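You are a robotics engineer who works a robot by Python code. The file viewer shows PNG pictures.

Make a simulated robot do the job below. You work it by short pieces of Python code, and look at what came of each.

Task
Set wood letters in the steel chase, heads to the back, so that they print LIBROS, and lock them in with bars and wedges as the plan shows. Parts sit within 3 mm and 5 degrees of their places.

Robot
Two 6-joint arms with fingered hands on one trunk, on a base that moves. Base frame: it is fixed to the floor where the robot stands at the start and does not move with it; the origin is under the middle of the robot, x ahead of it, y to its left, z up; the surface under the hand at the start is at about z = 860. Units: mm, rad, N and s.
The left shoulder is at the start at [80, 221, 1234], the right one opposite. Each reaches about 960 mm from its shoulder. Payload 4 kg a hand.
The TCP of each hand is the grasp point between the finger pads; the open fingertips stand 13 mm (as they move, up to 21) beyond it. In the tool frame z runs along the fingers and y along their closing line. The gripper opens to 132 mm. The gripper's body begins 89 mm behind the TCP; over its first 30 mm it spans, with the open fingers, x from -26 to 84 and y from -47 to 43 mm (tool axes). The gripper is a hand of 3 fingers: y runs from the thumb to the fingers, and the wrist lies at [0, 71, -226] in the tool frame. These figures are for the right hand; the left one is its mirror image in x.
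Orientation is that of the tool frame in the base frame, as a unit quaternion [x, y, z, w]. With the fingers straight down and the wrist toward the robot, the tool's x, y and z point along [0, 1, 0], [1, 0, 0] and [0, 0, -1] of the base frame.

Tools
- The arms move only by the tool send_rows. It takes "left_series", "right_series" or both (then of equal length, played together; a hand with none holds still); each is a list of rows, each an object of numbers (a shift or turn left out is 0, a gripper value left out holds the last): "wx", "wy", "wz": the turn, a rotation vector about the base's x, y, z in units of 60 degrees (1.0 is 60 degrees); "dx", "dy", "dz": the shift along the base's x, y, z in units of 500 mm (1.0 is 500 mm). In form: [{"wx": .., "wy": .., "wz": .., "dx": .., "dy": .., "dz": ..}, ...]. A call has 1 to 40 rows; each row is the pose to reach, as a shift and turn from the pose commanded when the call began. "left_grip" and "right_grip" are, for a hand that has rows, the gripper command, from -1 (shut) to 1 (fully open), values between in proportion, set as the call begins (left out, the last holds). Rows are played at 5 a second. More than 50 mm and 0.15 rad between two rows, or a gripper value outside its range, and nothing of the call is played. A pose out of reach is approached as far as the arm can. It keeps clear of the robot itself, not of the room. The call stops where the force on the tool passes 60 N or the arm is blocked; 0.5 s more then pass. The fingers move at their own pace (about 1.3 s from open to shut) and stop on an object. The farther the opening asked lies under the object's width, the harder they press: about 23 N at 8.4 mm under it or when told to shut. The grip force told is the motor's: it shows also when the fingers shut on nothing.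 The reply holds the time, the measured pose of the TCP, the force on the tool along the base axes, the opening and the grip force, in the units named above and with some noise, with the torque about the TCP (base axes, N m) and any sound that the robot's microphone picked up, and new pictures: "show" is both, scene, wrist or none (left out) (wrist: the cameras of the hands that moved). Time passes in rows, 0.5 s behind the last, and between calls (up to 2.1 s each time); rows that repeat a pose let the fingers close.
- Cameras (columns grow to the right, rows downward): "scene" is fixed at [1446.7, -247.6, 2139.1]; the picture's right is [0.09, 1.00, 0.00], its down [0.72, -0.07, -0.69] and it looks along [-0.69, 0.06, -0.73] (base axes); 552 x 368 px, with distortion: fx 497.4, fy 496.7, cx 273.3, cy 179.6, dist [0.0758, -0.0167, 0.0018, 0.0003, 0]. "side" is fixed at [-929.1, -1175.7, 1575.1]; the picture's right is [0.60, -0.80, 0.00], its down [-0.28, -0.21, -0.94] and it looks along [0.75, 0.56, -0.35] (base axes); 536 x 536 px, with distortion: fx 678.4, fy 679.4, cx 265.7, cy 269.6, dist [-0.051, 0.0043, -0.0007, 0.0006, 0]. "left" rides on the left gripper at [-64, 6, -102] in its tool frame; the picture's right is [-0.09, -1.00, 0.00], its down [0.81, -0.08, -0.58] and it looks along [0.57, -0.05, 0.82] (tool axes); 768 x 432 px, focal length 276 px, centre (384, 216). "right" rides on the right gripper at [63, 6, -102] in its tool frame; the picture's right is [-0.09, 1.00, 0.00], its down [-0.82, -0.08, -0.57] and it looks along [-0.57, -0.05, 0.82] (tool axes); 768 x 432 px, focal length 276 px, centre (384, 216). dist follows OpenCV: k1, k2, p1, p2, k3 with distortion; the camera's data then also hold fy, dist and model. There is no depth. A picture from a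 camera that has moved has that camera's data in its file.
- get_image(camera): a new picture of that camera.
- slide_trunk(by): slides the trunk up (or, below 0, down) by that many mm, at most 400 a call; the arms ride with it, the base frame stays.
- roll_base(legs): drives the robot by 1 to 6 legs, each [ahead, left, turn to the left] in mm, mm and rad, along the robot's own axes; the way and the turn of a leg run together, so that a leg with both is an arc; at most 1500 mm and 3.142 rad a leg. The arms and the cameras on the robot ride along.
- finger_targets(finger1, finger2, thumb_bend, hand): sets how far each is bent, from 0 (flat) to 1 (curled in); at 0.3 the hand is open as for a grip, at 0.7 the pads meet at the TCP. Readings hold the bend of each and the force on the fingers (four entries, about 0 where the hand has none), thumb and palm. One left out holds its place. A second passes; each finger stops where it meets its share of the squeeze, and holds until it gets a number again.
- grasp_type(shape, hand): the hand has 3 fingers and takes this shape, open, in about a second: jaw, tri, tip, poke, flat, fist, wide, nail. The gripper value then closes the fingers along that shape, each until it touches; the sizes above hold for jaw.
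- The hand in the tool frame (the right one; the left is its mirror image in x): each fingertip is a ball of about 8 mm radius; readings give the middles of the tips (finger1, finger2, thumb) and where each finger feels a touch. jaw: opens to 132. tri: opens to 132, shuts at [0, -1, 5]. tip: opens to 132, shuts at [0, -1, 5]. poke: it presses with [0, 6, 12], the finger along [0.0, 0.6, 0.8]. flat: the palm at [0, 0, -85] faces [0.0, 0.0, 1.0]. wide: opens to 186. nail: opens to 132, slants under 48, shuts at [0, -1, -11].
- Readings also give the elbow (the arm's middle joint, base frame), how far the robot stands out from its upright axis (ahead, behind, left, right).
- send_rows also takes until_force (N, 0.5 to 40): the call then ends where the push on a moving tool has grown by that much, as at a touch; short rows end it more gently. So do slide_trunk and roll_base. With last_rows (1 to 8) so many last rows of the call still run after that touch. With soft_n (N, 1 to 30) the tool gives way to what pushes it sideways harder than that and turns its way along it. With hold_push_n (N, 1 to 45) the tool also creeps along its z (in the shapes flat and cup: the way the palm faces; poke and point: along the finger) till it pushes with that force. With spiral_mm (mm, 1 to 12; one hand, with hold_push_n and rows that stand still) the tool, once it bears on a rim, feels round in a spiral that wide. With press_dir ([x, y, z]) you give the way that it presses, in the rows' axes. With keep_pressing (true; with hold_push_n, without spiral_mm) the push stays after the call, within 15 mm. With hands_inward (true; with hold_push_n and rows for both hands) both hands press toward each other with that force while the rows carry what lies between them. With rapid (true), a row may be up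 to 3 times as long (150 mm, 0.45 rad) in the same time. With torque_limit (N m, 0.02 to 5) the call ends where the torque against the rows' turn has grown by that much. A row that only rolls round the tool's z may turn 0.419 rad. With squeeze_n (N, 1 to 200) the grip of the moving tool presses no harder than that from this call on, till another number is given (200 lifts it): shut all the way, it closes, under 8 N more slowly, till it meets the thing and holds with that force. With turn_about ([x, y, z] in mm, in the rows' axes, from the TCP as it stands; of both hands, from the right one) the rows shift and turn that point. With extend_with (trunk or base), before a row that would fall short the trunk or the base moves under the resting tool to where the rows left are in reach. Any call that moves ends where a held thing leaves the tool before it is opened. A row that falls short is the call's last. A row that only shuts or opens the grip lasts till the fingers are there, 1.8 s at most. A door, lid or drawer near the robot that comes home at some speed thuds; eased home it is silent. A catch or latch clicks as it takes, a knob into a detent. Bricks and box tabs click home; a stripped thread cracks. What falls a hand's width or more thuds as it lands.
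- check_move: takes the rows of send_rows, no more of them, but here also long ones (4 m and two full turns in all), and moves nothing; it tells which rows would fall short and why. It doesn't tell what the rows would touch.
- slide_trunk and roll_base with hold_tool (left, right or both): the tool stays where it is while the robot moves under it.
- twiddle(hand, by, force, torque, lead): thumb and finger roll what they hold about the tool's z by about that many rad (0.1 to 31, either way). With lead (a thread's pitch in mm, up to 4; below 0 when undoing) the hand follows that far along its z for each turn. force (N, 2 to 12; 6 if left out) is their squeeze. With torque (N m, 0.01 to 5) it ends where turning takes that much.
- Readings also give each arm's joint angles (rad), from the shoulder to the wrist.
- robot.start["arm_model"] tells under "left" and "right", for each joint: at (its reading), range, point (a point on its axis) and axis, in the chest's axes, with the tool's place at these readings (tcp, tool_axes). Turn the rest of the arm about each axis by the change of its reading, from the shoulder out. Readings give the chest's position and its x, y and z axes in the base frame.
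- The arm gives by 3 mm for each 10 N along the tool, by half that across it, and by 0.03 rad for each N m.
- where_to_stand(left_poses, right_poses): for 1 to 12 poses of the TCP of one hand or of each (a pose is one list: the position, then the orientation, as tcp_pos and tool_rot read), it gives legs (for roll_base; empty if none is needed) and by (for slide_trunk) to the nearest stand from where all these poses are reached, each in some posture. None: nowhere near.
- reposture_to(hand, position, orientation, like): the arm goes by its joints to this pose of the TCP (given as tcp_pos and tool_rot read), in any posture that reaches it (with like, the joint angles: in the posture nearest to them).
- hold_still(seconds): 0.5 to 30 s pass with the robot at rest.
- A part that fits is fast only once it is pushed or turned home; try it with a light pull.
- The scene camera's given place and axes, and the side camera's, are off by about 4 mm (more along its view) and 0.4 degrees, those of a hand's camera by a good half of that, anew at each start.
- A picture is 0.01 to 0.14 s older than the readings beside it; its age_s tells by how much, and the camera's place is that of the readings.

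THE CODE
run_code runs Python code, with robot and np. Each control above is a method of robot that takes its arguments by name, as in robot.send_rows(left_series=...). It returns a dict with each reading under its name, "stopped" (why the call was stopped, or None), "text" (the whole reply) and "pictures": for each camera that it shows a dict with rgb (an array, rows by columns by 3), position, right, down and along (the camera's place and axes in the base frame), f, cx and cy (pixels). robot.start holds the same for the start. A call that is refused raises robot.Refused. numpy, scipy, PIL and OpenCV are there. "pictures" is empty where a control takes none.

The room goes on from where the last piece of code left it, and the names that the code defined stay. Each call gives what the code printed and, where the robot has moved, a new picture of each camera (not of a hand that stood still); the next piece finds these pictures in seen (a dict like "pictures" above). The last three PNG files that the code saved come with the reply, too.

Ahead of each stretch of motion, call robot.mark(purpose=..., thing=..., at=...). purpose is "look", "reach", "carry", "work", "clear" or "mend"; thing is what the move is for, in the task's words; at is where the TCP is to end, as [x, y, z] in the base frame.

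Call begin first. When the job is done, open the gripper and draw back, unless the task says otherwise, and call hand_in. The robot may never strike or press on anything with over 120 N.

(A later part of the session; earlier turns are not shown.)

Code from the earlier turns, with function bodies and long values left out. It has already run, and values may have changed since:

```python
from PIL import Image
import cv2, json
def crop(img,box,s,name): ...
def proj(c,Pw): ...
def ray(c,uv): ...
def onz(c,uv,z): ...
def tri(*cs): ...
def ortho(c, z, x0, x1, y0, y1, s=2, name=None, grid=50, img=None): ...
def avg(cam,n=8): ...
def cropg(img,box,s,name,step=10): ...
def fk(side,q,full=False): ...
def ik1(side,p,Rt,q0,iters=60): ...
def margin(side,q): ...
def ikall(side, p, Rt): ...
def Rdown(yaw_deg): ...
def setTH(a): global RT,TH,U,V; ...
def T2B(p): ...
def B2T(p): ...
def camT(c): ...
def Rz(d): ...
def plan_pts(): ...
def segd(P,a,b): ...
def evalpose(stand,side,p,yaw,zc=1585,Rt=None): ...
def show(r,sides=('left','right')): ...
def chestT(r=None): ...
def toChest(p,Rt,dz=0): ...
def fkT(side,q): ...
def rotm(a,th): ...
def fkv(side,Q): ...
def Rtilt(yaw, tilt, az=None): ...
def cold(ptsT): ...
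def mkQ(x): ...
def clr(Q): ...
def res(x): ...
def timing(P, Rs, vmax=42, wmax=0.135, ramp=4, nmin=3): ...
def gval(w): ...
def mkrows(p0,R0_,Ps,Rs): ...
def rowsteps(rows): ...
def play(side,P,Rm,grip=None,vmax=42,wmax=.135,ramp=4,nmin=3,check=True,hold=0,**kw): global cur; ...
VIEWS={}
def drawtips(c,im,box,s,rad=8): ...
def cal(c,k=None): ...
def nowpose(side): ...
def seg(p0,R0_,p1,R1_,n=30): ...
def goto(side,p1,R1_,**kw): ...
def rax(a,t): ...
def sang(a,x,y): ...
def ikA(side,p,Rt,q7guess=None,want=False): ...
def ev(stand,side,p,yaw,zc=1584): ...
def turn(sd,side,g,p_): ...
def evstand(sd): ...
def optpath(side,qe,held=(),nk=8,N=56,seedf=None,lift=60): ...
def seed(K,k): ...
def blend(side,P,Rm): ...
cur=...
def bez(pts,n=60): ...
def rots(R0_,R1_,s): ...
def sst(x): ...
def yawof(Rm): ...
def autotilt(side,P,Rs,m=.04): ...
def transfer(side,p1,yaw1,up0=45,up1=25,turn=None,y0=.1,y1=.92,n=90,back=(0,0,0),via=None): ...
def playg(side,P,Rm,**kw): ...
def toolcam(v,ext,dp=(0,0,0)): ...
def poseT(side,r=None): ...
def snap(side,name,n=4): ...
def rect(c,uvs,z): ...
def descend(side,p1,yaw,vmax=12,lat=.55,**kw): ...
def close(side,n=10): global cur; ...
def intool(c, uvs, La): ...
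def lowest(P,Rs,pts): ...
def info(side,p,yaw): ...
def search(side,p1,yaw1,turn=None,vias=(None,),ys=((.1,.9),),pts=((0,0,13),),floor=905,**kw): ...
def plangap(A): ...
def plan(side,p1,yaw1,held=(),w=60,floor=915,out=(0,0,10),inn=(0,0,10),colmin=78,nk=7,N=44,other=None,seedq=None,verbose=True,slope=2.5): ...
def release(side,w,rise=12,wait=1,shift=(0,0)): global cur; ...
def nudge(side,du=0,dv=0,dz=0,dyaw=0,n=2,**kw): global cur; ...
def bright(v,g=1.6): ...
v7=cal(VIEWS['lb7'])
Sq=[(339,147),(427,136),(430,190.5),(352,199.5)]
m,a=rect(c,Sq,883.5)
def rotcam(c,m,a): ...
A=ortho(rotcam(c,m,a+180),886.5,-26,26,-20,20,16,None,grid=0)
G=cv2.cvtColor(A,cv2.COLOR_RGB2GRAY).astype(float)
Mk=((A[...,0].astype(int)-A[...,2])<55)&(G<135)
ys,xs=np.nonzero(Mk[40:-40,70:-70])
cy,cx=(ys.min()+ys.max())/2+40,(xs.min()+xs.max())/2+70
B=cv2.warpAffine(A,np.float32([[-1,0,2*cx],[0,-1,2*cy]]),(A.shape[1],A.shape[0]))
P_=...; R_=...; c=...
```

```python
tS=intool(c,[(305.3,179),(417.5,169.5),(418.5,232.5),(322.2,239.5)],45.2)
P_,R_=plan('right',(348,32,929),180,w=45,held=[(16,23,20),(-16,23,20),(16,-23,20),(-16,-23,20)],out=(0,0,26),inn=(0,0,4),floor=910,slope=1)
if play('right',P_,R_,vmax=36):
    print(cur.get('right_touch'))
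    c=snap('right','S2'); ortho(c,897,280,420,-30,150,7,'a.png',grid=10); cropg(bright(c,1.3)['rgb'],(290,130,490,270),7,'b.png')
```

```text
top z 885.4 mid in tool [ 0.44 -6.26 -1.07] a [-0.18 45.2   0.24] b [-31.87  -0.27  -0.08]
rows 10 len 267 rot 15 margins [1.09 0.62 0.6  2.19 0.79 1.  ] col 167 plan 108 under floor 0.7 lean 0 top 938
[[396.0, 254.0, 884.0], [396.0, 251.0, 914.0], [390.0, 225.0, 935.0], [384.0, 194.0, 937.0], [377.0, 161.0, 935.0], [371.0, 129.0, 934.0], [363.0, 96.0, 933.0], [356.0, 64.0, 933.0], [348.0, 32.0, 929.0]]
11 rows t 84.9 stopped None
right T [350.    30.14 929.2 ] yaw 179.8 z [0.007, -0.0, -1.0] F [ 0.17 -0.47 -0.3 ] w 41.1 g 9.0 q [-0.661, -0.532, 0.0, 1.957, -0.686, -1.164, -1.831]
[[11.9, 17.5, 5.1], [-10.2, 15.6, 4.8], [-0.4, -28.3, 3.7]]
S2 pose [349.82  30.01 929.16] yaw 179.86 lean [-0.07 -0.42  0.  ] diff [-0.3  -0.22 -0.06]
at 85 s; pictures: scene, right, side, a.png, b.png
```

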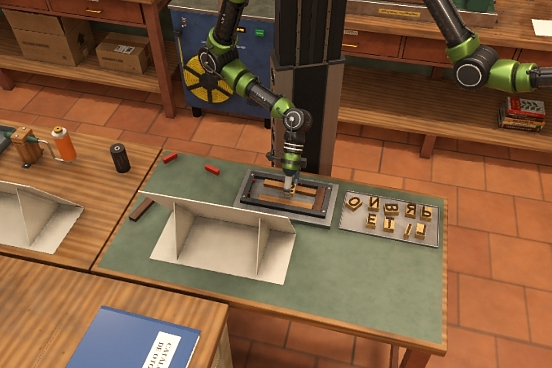

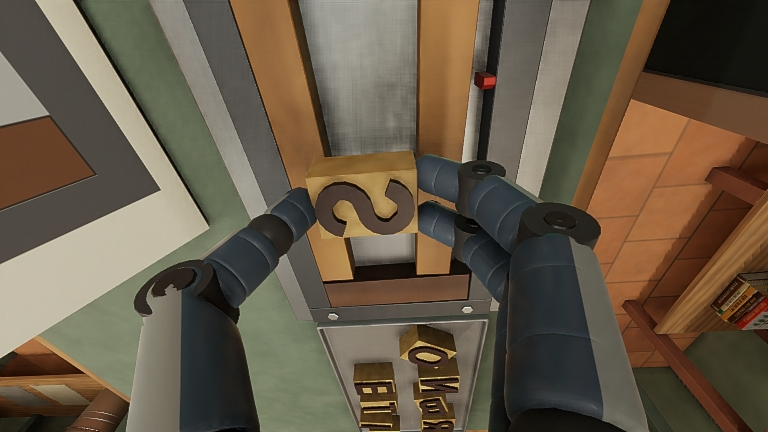

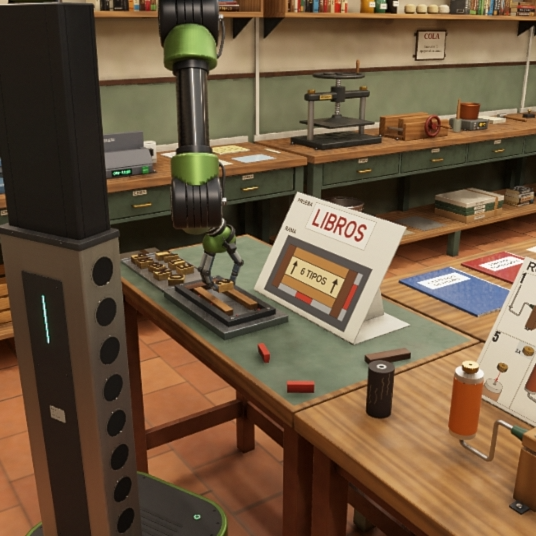

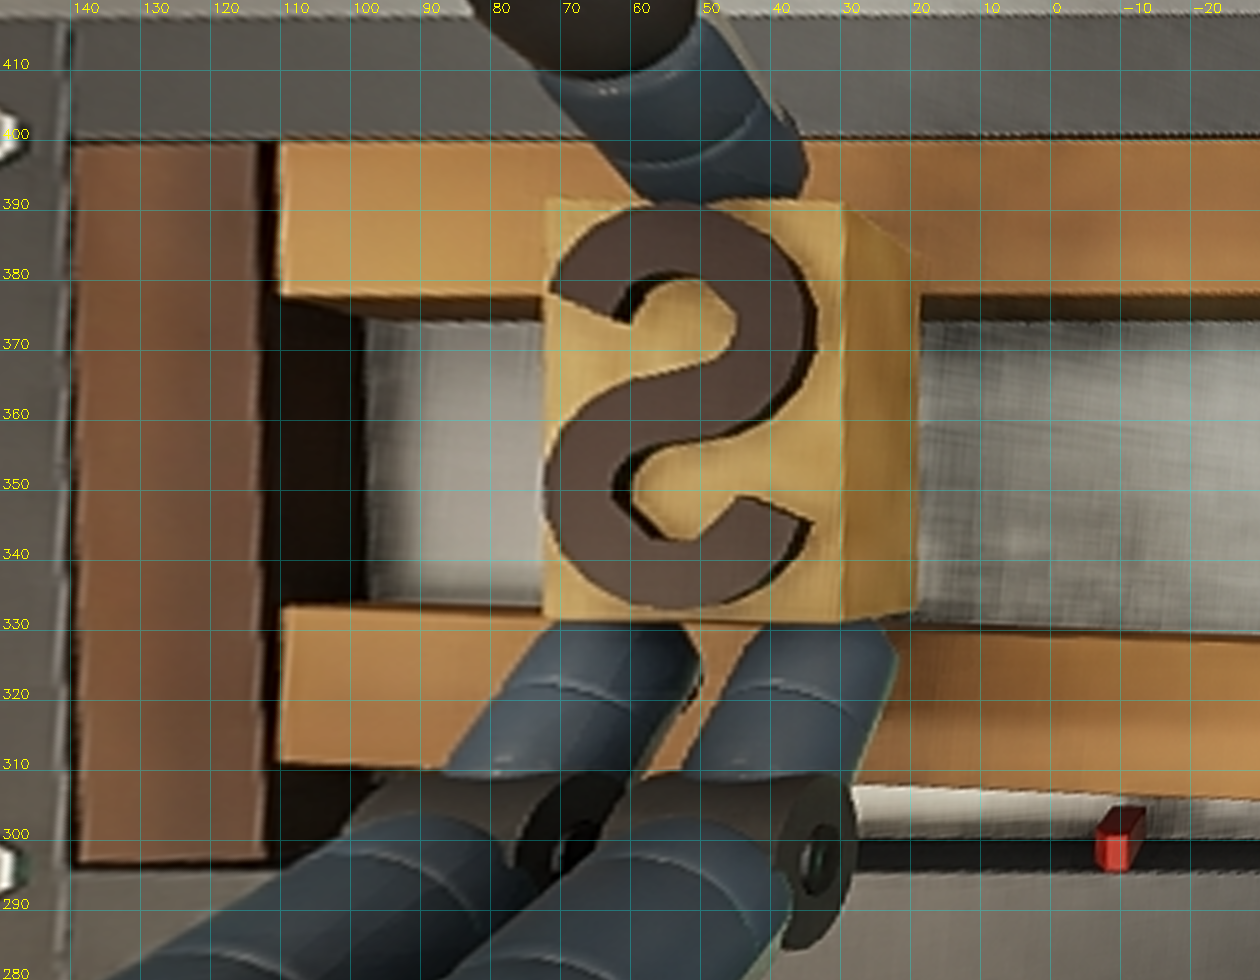

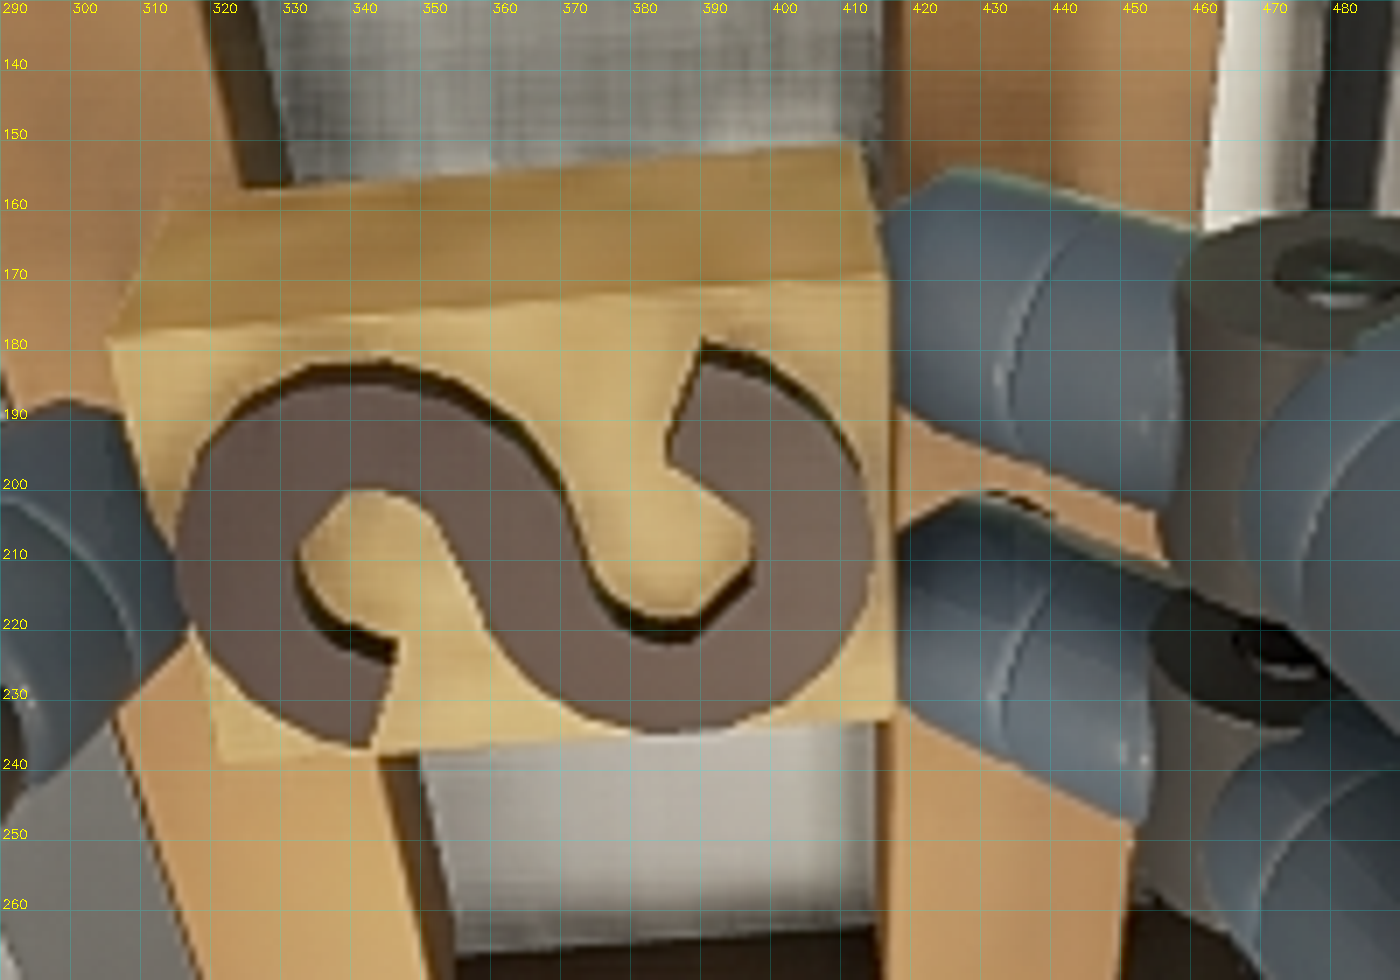

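```python
p0,R0_=poseT('right')
A=bez([p0,(348,12,927),(348,12,920),(348,13,911.8),(348,24,911.6)],40); B=np.linspace(A[-1],(348,101.5,911.6),40)
P_=np.r_[A,B[1:]]; s=np.linspace(0,1,len(P_))
play('right',P_,rots(R0_,Rdown(179.7),sst(s*4)),vmax=5,ramp=2,until_force=2.5)
print(cur['right_finger forces'],cur.get('right_touch'))
c=snap('right','S3'); ortho(c,897,280,420,20,170,8,'a.png',grid=10)
```

```text
25 rows t 90.6 stopped stopped in row 25 (right hand): the force on the tool changed by as much as was asked; the commanded pose now lies on the row's line, as far along as the tool got
right T [346.86 101.05 910.3 ] yaw -179.9 z [-0.005, 0.003, -1.0] F [-0.51  0.24  0.  ] w 41.1 g 9.0 q [-0.789, -0.356, 0.0, 1.791, -0.691, -1.251, -1.737]
  >> stopped in row 25 (right hand): the force on the tool changed by as much as was asked; the commanded pose now lies on the row's line, as far along as the tool got
[4.0, 3.8, 0.0, 0.0, 8.5, 0.1] [[11.5, 15.9, 4.6], [-11.6, 16.0, 4.9], [0.5, -29.4, 4.8]]
S3 pose [346.62 101.   910.2 ] yaw 179.96 lean [0.16 0.21 0.  ] diff [-0.39 -0.09 -0.17]
at 91 s; pictures: scene, right, side, a.png
```

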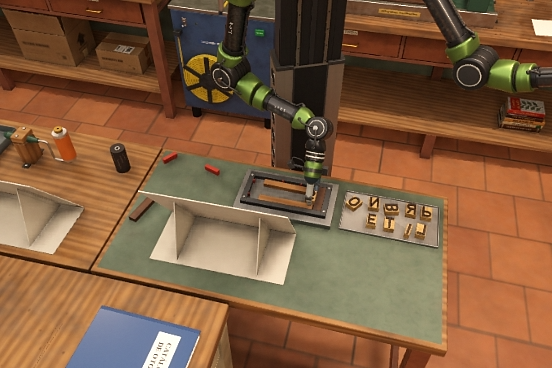

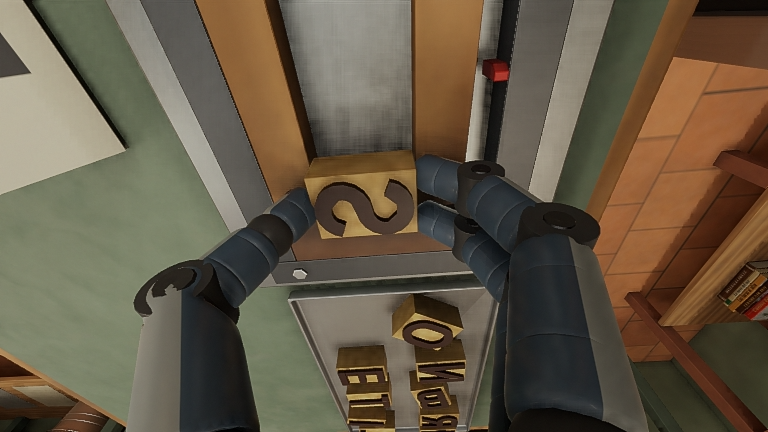

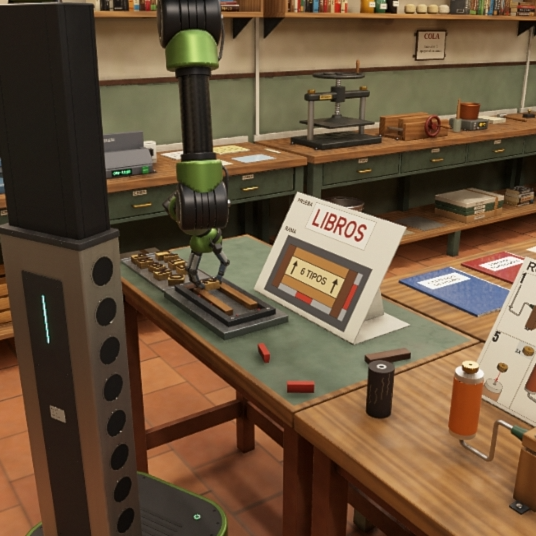

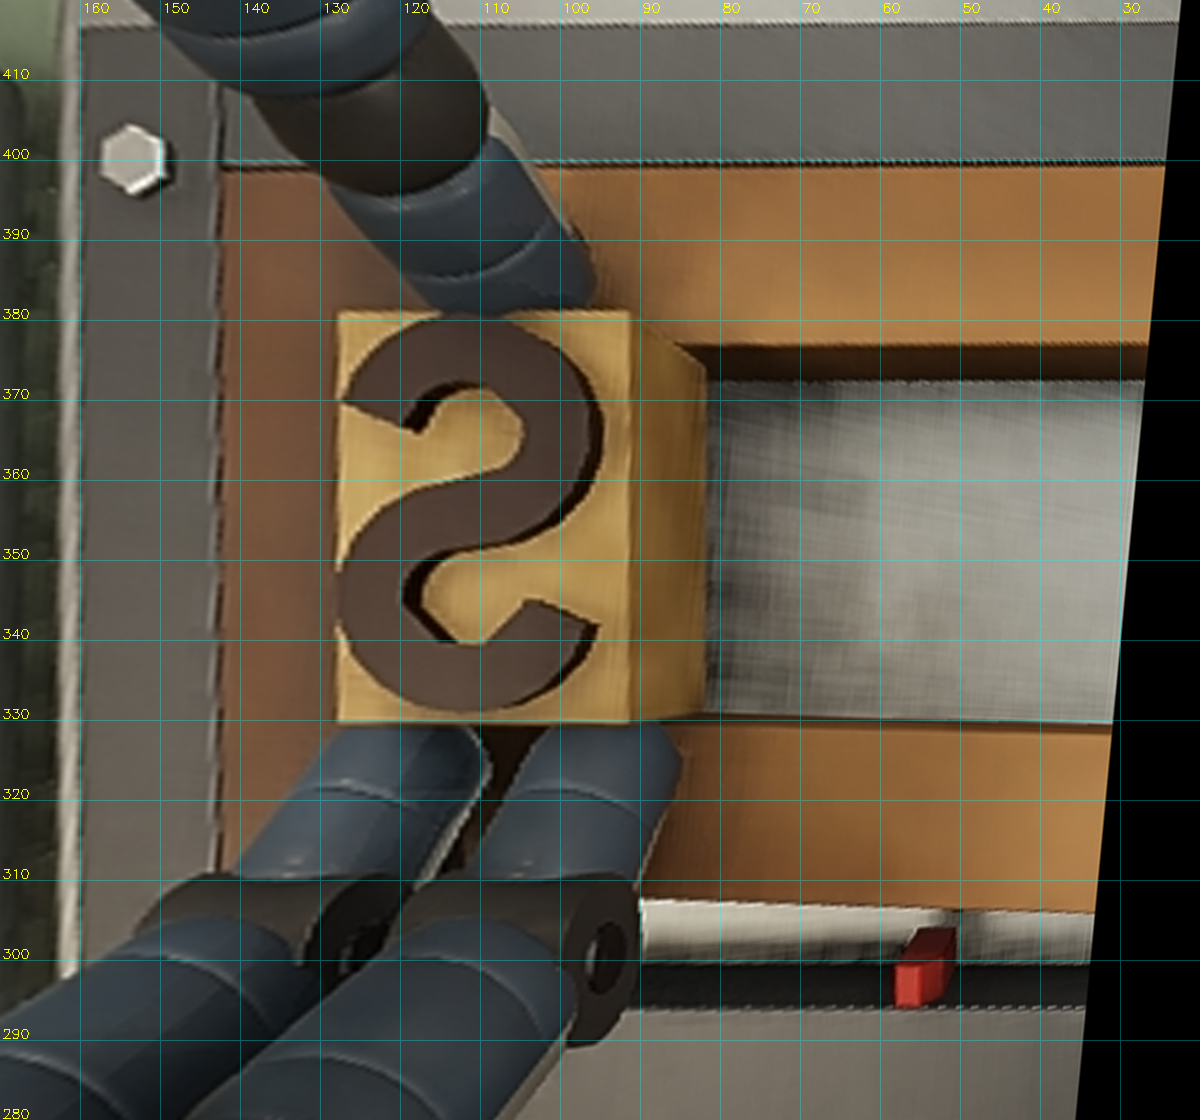

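```python
robot.mark(purpose='clear',thing='letter S',at=T2B([347,101,923]).tolist())
release('right',55,rise=14)
c=snap('right','S4'); ortho(c,897,280,420,20,170,8,'a.png',grid=10)
```

```text
t 92.7 stopped None
right T [345.98 100.53 925.2 ] yaw 180.0 z [-0.005, 0.003, -1.0] F [0.21 0.29 0.  ] w 56.0 g 0.0 q [-0.791, -0.365, 0.0, 1.841, -0.682, -1.283, -1.761]
S4 pose [346.41 100.65 925.02] yaw 179.95 lean [0.2  0.19 0.  ] diff [ 0.72  0.21 -0.3 ]
at 93 s; pictures: scene, right, side, a.png
```

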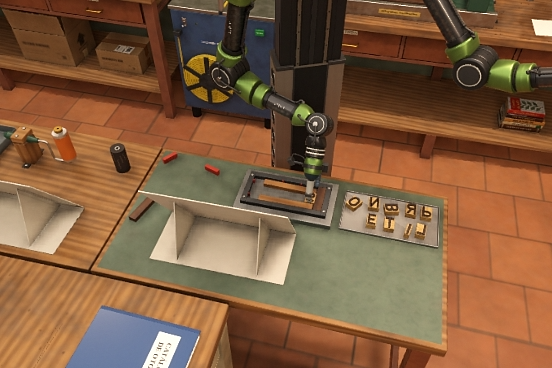

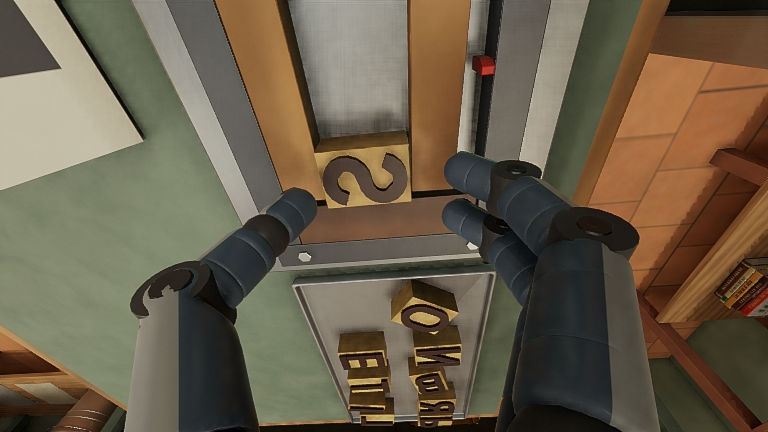

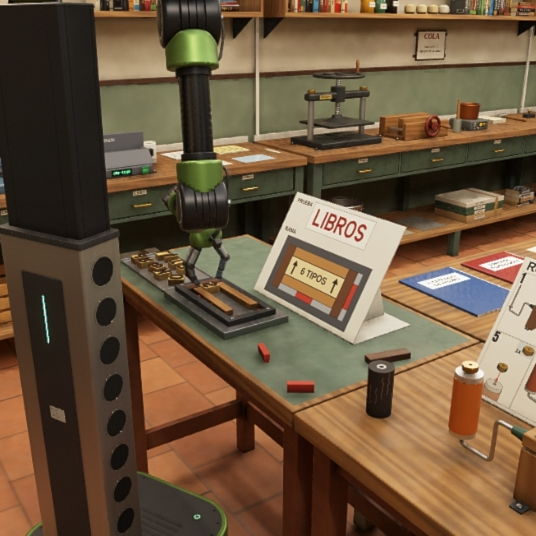

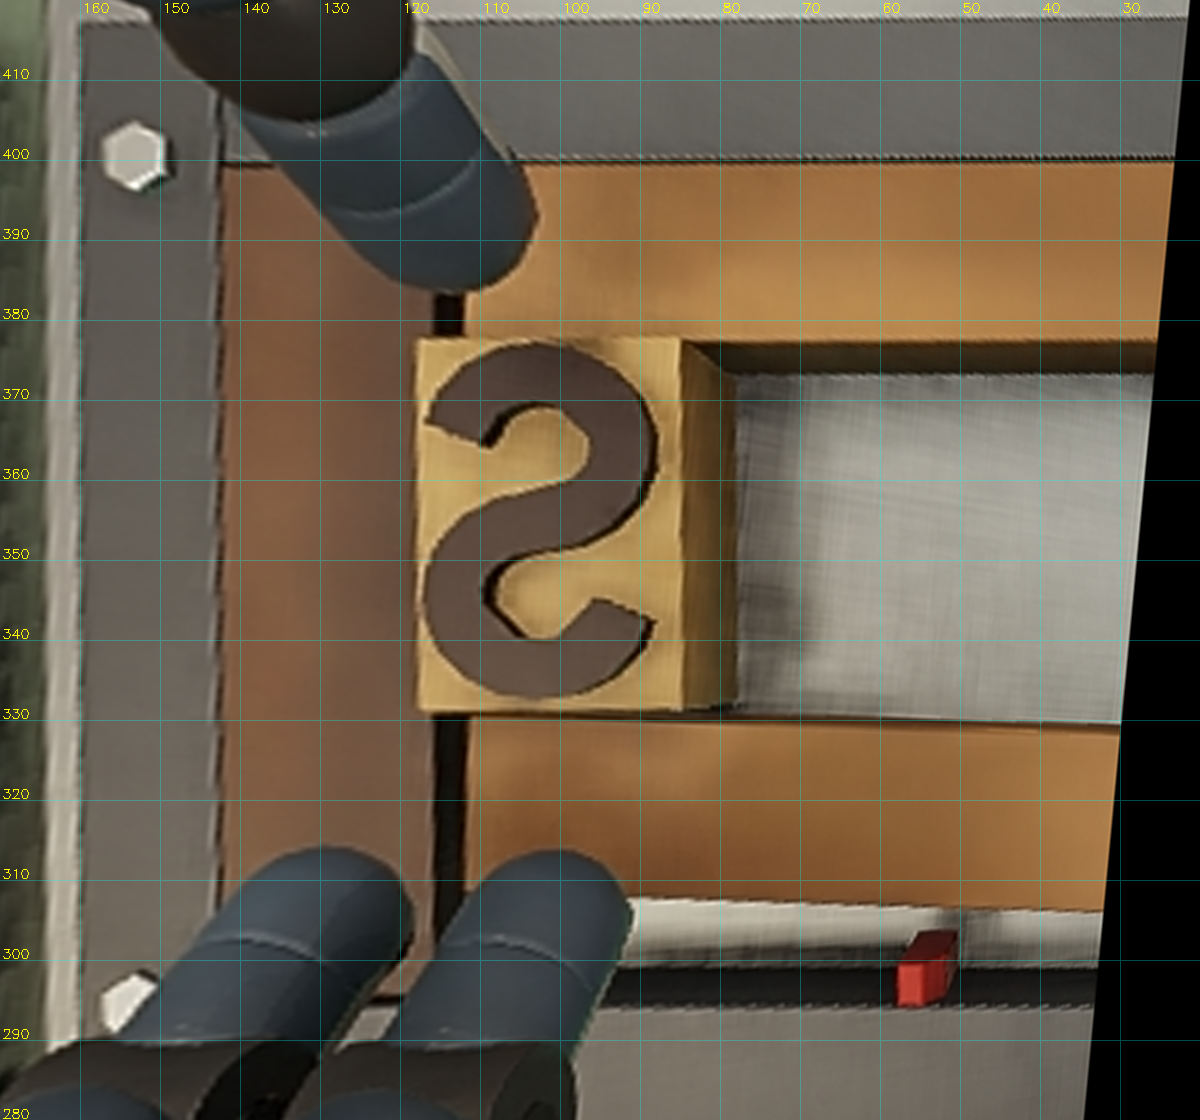

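```python
robot.mark(purpose='reach',thing='letter O',at=T2B([322,242.5,886]).tolist())
P_,R_=plan('right',(322,242.5,916),147,w=56,out=(0,0,2),inn=(0,0,4),floor=912,slope=1)
if play('right',P_,R_,vmax=36):
    c=snap('right','O0',5); ortho(bright(c,1.3),884,270,370,200,340,9,'a.png',grid=10); cropg(bright(c,1.3)['rgb'],(290,110,480,240),7,'b.png')
```

```text
rows 8 len 154 rot 33 margins [0.9  0.79 0.72 2.17 0.25 1.23] col 169 plan 117 under floor 0.2 lean 0 top 931
[[346.0, 101.0, 925.0], [344.0, 119.0, 927.0], [342.0, 139.0, 927.0], [339.0, 158.0, 927.0], [335.0, 178.0, 928.0], [332.0, 198.0, 929.0], [328.0, 217.0, 930.0], [325.0, 234.0, 928.0], [322.0, 242.0, 916.0]]
8 rows t 94.6 stopped None
right T [321.12 242.58 915.7 ] yaw 146.7 z [-0.002, -0.001, -1.0] F [-0.32 -0.01  0.8 ] w 56.0 g 0.1 q [-0.967, 0.101, 0.0, 1.367, -0.639, -1.758, -1.173]
O0 pose [321.51 243.02 915.91] yaw 146.70 lean [-0.12  0.06  0.  ] diff [0.65 0.74 0.35]
at 95 s; pictures: scene, right, side, a.png, b.png
```

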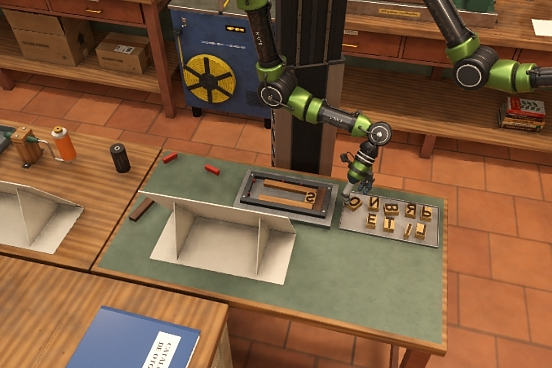

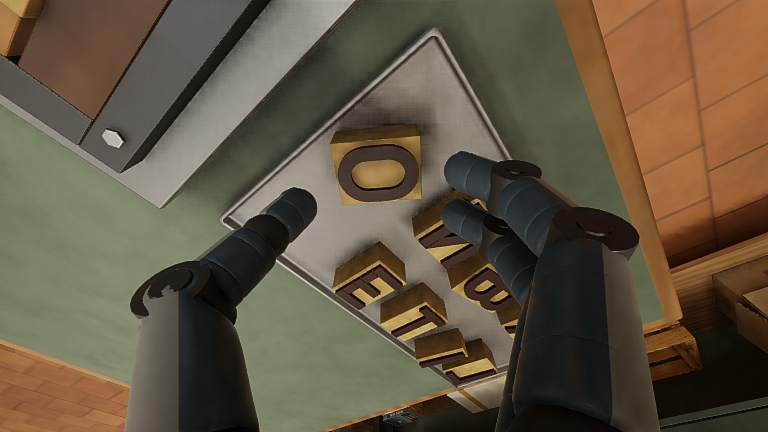

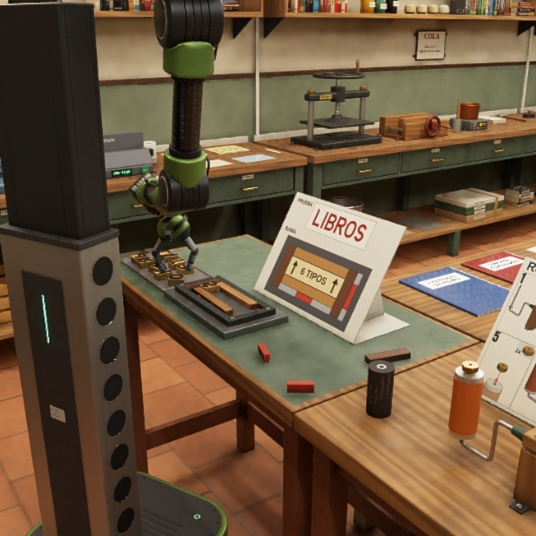

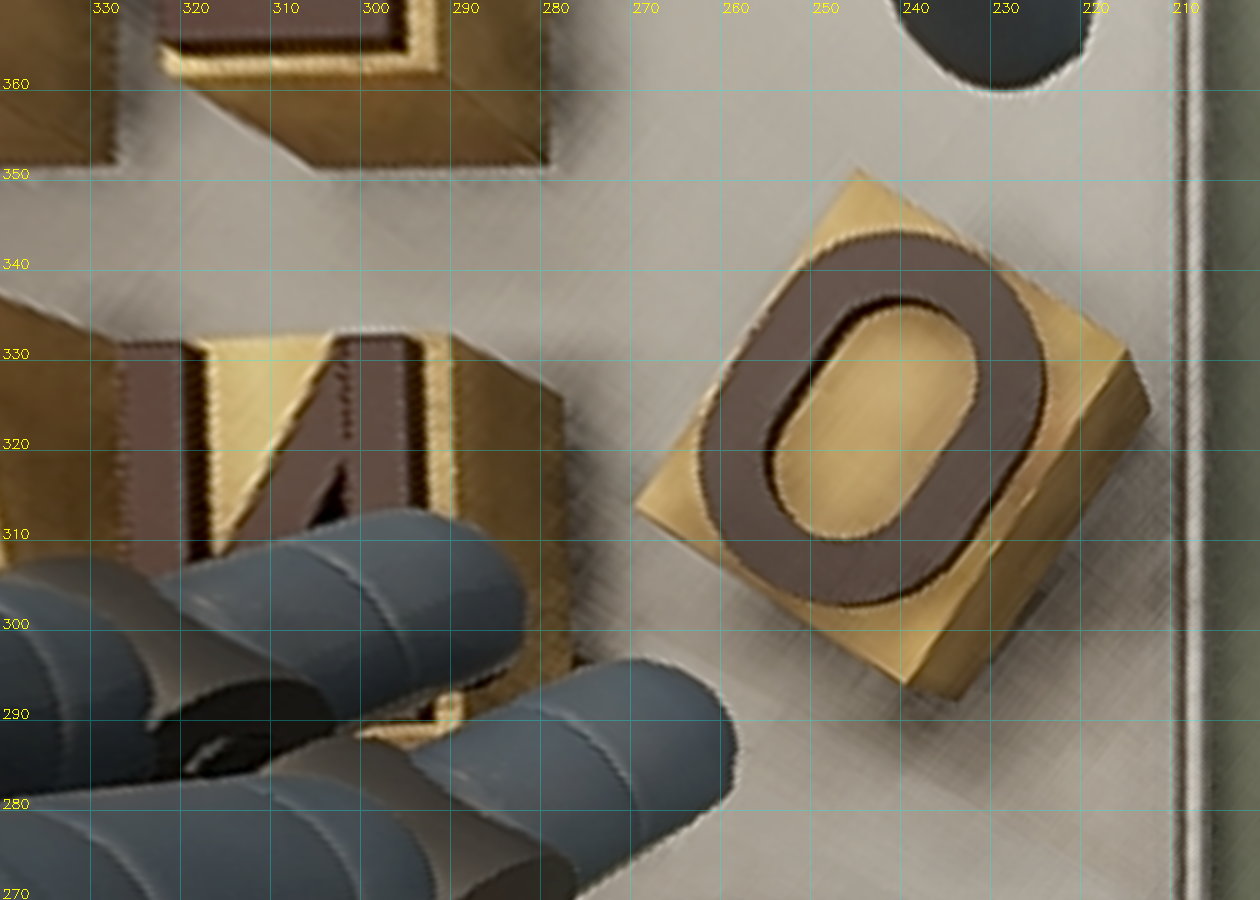

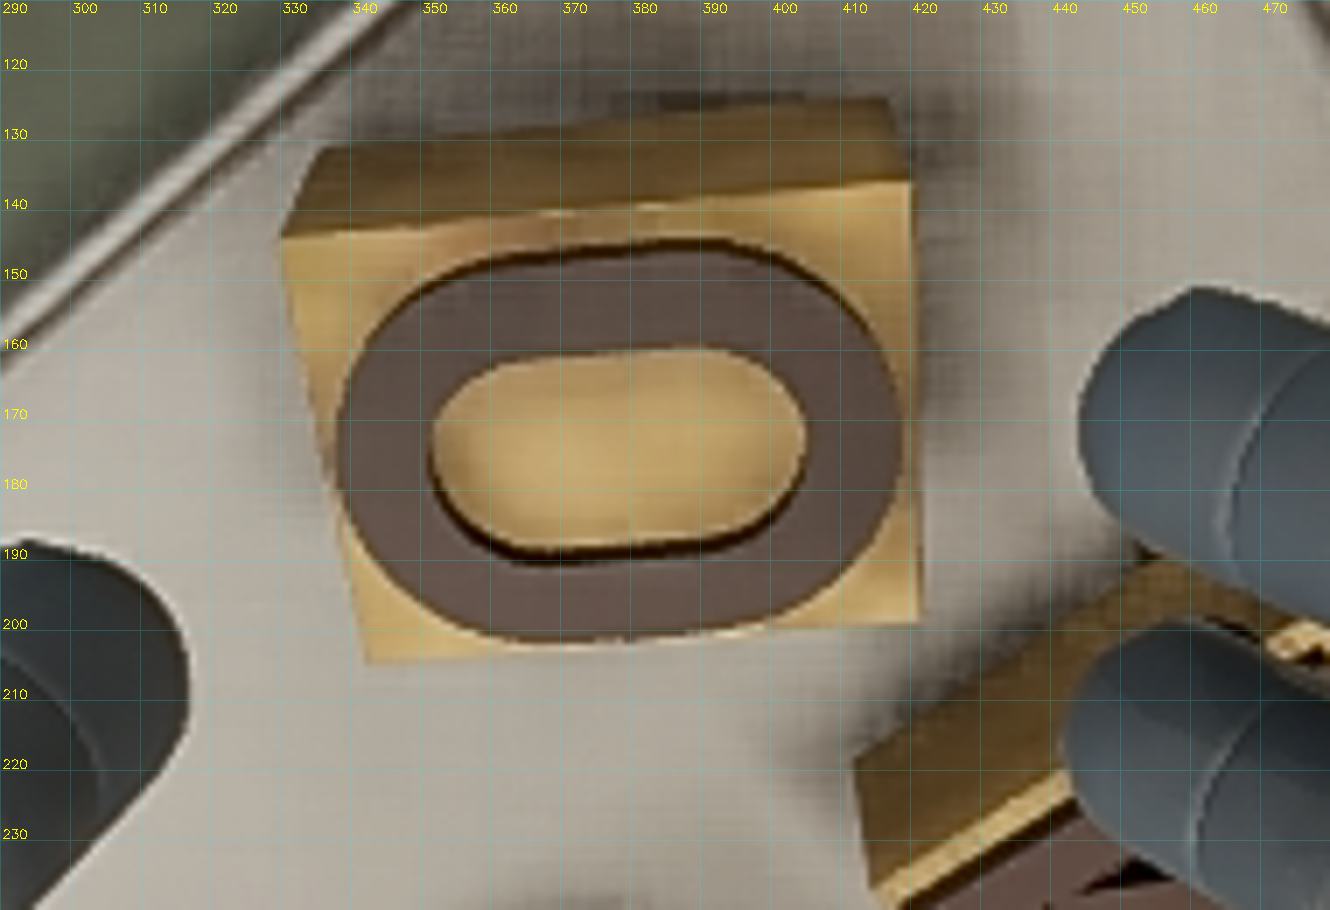

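```python
def topof(c,uvs,La=45.2):
    L=[]
    for z in (880,885):
        q=np.array([onz(c,uv,z) for uv in uvs]); L.append(np.linalg.norm((q[1]-q[0]+q[2]-q[3])/2))
    z=880+5*(La-L[0])/(L[1]-L[0]); print('top z %.1f'%z,end=' '); m,a=rect(c,uvs,z); return m,a,z
HELD=[(18,23,20),(-18,23,20),(18,-23,20),(-18,-23,20)]
m,a,z=topof(c,[(330,143.5),(420.3,135.7),(421.7,198.7),(342.3,204.8)])
if descend('right',(m[0],m[1],z+1.3),a,lat=.5):
    close('right',9); c=snap('right','O1'); cropg(bright(c,1.3)['rgb'],(290,130,490,270),7,'b.png')
```

```text
top z 883.4 mid [322.63 242.3 ] a 45.2 @146.5 b 36.4 @56.5
5 rows t 96.1 stopped None
right T [323.42 241.49 885.3 ] yaw 146.7 z [-0.002, -0.001, -1.0] F [-0.05 -0.76 -0.7 ] w 56.0 g 0.0 q [-0.962, 0.122, 0.0, 1.246, -0.63, -1.674, -1.117]
t 97.5 stopped None
right T [323.32 241.78 884.8 ] yaw 146.7 z [-0.002, -0.001, -1.0] F [-0.17 -0.7   0.1 ] w 41.5 g 8.8 q [-0.963, 0.122, 0.0, 1.244, -0.63, -1.674, -1.115]
[4.1, 4.3, 0.0, 0.1, 8.3, 0.0] [[12.3, 23.0, 5.3], [-12.6, 23.3, 4.3], [-0.3, -22.2, 3.7]] [[11.6, 29.7, 4.9], [-12.0, 28.6, 5.2], [-0.3, -28.6, 3.7]]
O1 pose [323.34 242.52 884.34] yaw 146.82 lean [-0.07  0.04  0.  ] diff [ 0.03  1.24 -0.77]
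at 98 s; pictures: scene, right, side, b.png
```

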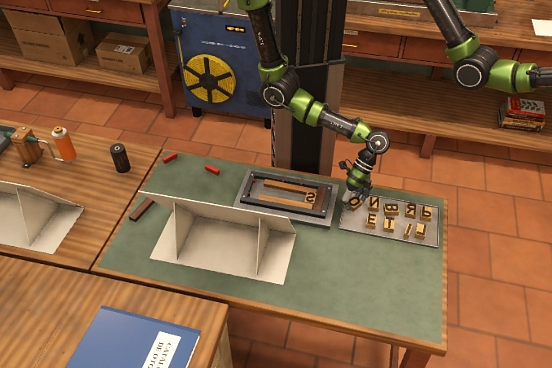

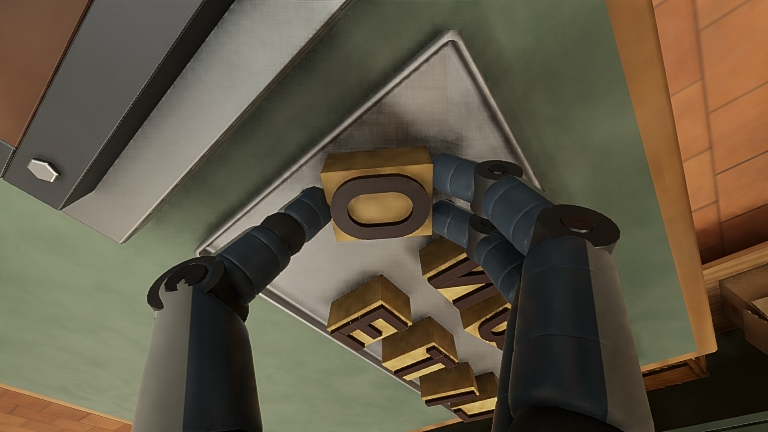

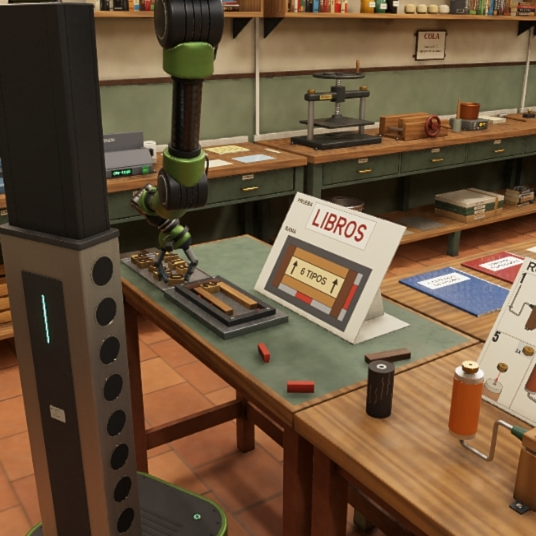

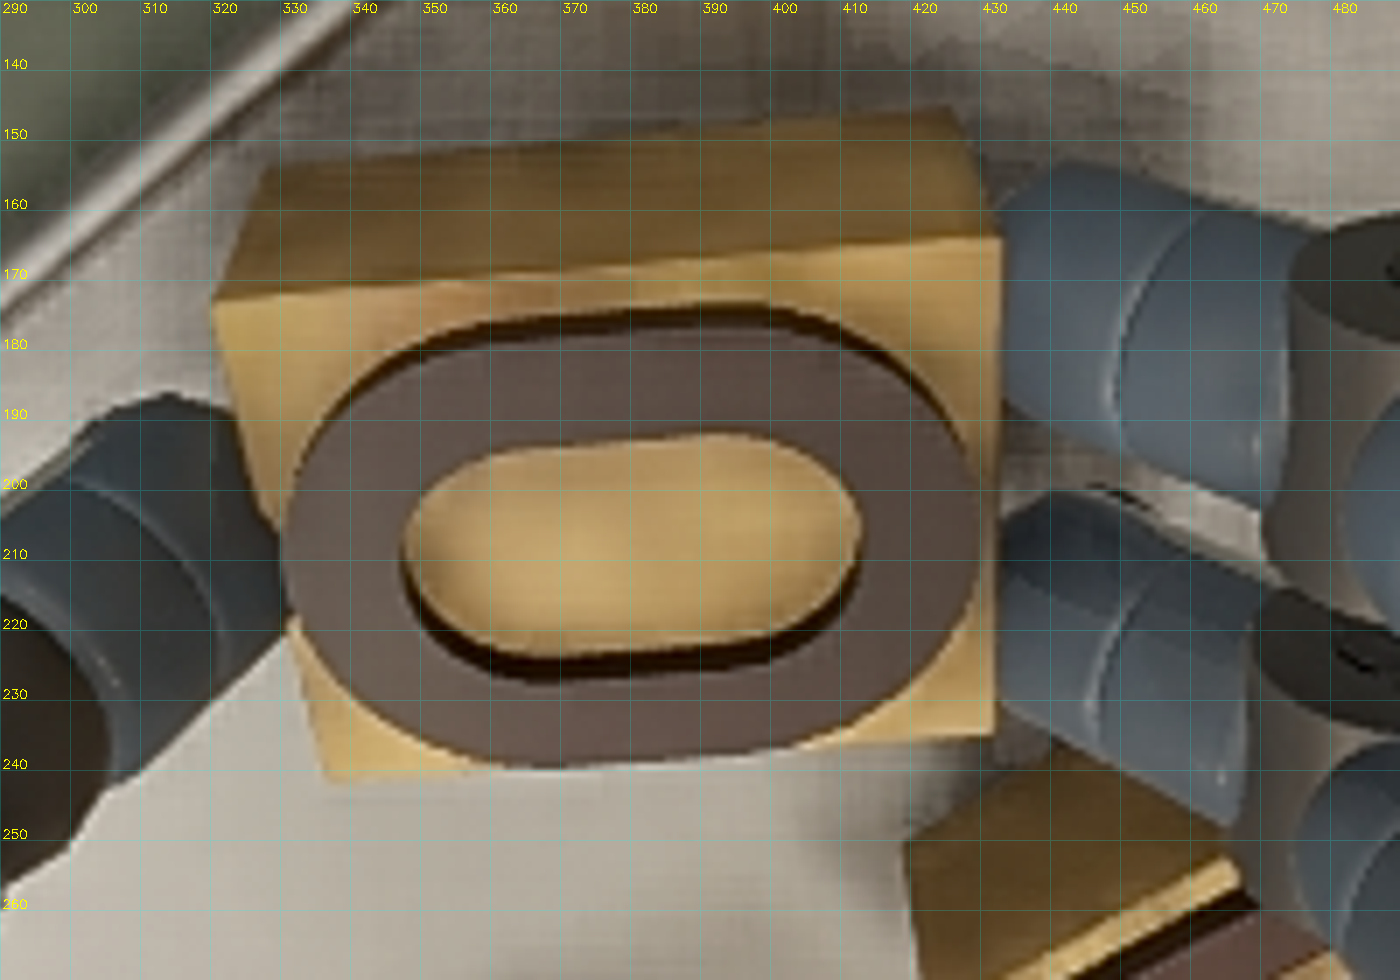

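```python
tO=intool(c,[(320.5,172.8),(433,163.7),(432,234.7),(337,241.8)],45.2)
robot.mark(purpose='carry',thing='letter O into the chase',at=T2B([353.5,66,911]).tolist())
P_,R_=plan('right',(353.5,58,926),180,w=45,held=HELD,out=(0,0,26),inn=(0,0,5),floor=913,slope=1)
if play('right',P_,R_,vmax=36):
    print(cur.get('right_touch'))
    c=snap('right','O2'); ortho(c,897,290,410,0,150,8,'a.png',grid=10); cropg(bright(c,1.3)['rgb'],(290,130,490,270),5,'b.png')
```

```text
top z 884.2 mid in tool [-0.29  0.05  0.09] a [-0.06 45.2  -0.  ] b [-36.3   -0.25  -0.05]
rows 9 len 231 rot 33 margins [0.91 0.69 0.65 2.17 0.27 1.16] col 169 plan 117 under floor 0.8 lean 0 top 943
[[323.0, 243.0, 884.0], [324.0, 240.0, 914.0], [329.0, 217.0, 935.0], [335.0, 192.0, 939.0], [340.0, 164.0, 940.0], [344.0, 137.0, 941.0], [348.0, 110.0, 942.0], [352.0, 83.0, 941.0], [354.0, 58.0, 926.0]]
10 rows t 100.0 stopped None
right T [354.25  60.04 927.  ] yaw 179.8 z [0.002, 0.003, -1.0] F [-0.86  0.33 -0.6 ] w 41.0 g 8.6 q [-0.695, -0.463, 0.0, 1.909, -0.679, -1.203, -1.82]
[[12.0, 22.8, 4.8], [-11.8, 22.3, 6.1], [-0.3, -22.3, 3.8]]
O2 pose [353.53  58.73 926.31] yaw 179.79 lean [ 0.2  -0.13  0.  ] diff [-1.19 -2.18 -1.15]
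at 100 s; pictures: scene, right, side, a.png, b.png
```

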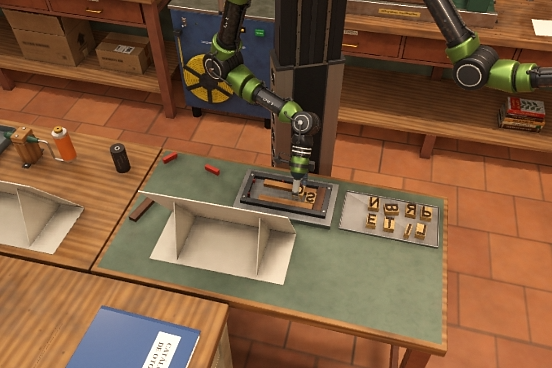

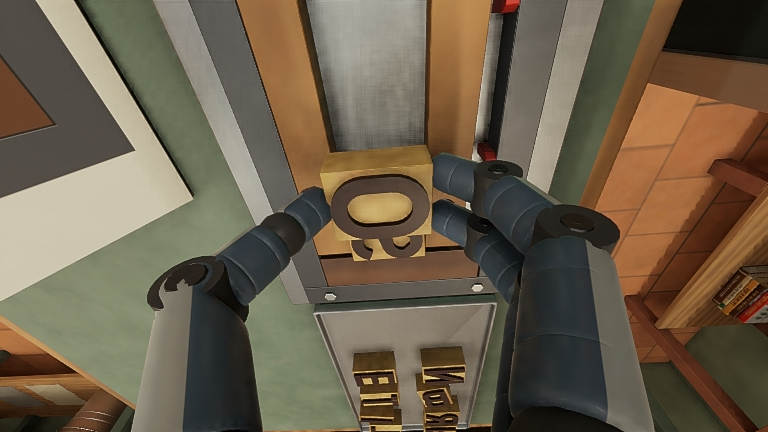

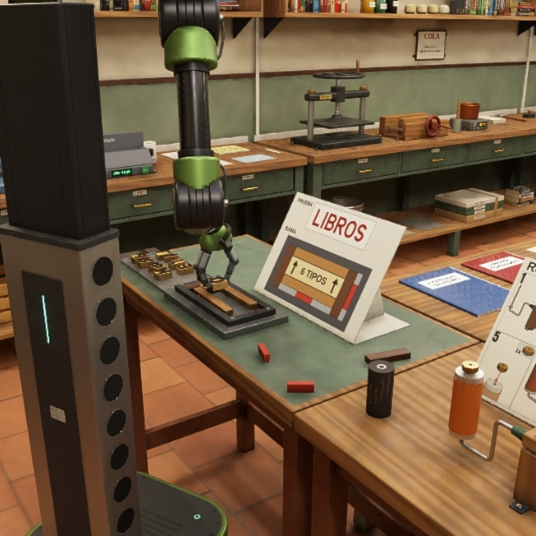

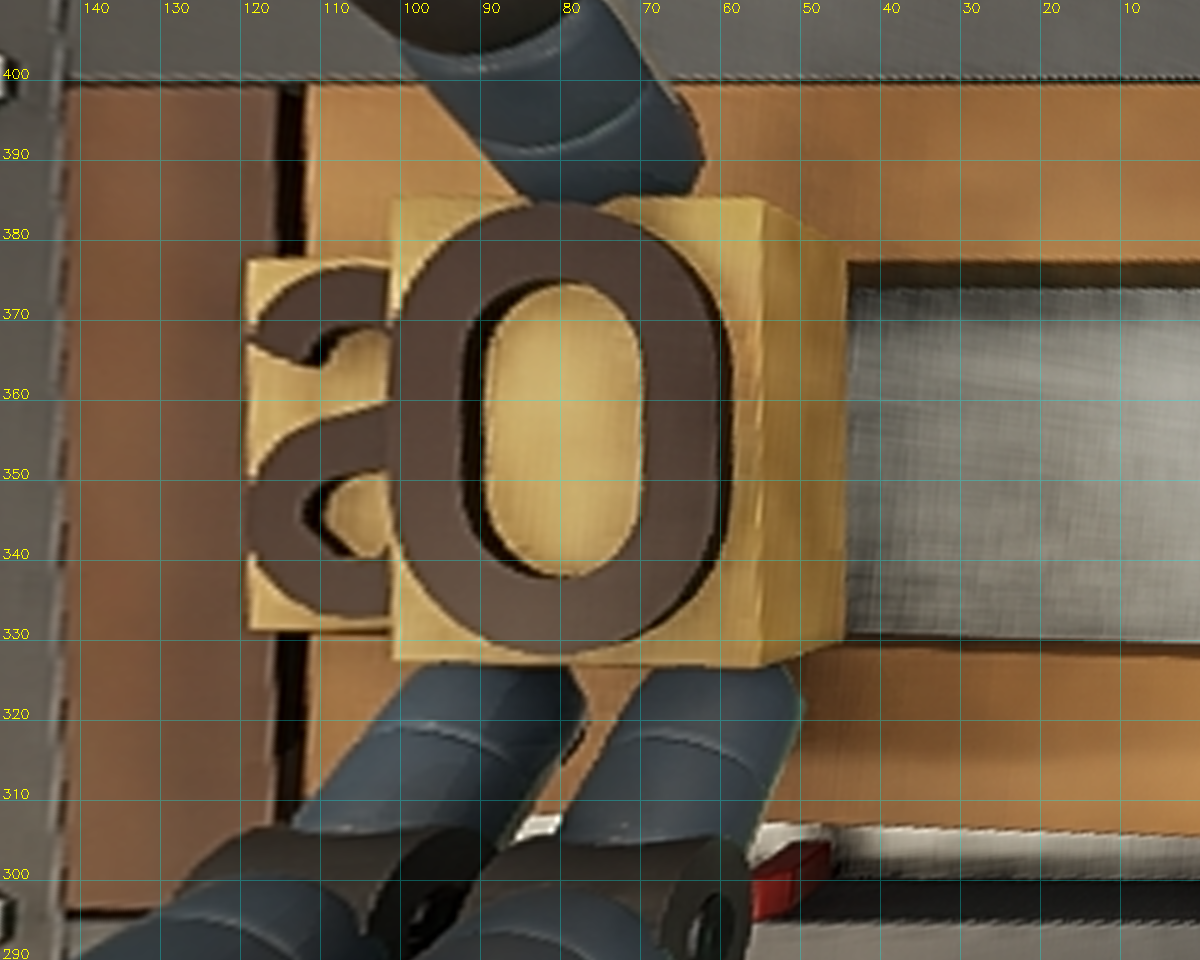

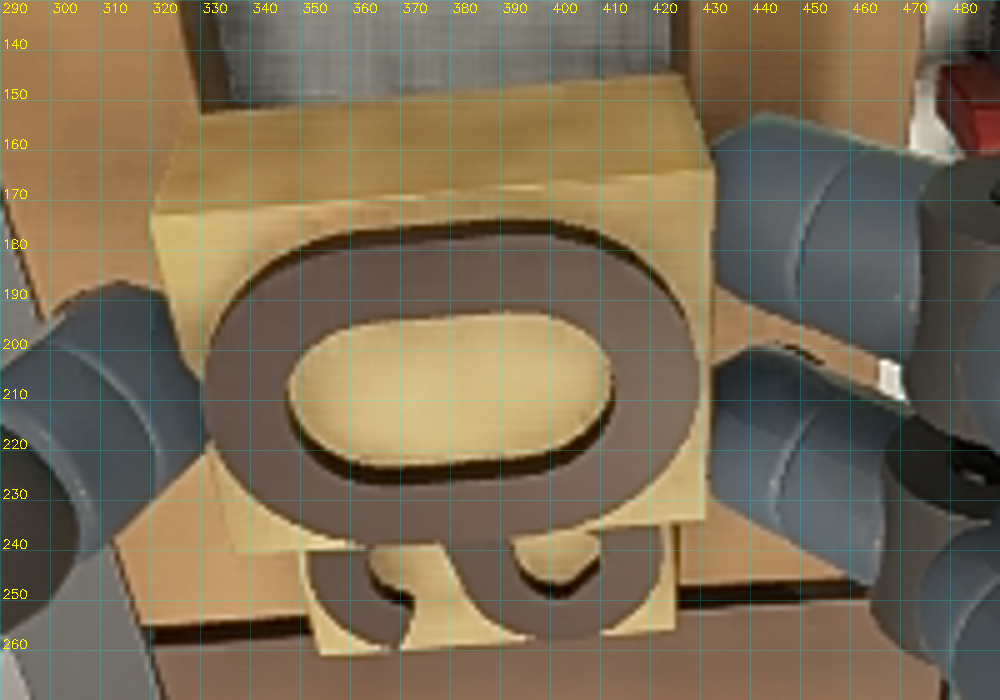

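```python
def insert(side,u,v0,v1,z,yaw,force=2.5,vmax=4.5):
    p0,R0_=poseT(side); zm=p0[2]
    A=bez([p0,(u,v0,zm-1),(u,v0,zm-3),(u,v0,(zm+z)/2),(u,v0,z),(u,v0,z),(u,v0+min(3,(v1-v0)/2),z)],40); B=np.linspace(A[-1],(u,v1,z),20)
    P=np.r_[A,B[1:]]; s=np.linspace(0,1,len(P))
    r_=play(side,P,rots(R0_,Rdown(yaw),sst(s*3.5)),vmax=vmax,ramp=2,until_force=force)
    print(cur[side+'_finger forces'],cur.get(side+'_touch')); return r_
insert('right',353.45,58.7,67.3,911.5,180.1)
c=snap('right','O3'); ortho(c,897,290,410,0,150,8,'a.png',grid=10)
```

```text
7 rows t 101.7 stopped None
right T [354.05  64.75 911.6 ] yaw 179.8 z [-0.006, -0.001, -1.0] F [-0.34 -0.55 -0.3 ] w 41.7 g 9.2 q [-0.705, -0.433, 0.0, 1.847, -0.682, -1.185, -1.794]
[3.6, 5.0, 0.1, 0.1, 8.7, 0.0] [[11.7, 23.2, 5.0], [-10.9, 22.9, 5.3], [-0.1, -21.9, 4.1]]
O3 pose [352.79  64.74 910.86] yaw 179.90 lean [-0.07  0.32  0.  ] diff [-2.1  -0.   -1.23]
at 102 s; pictures: scene, right, side, a.png
```

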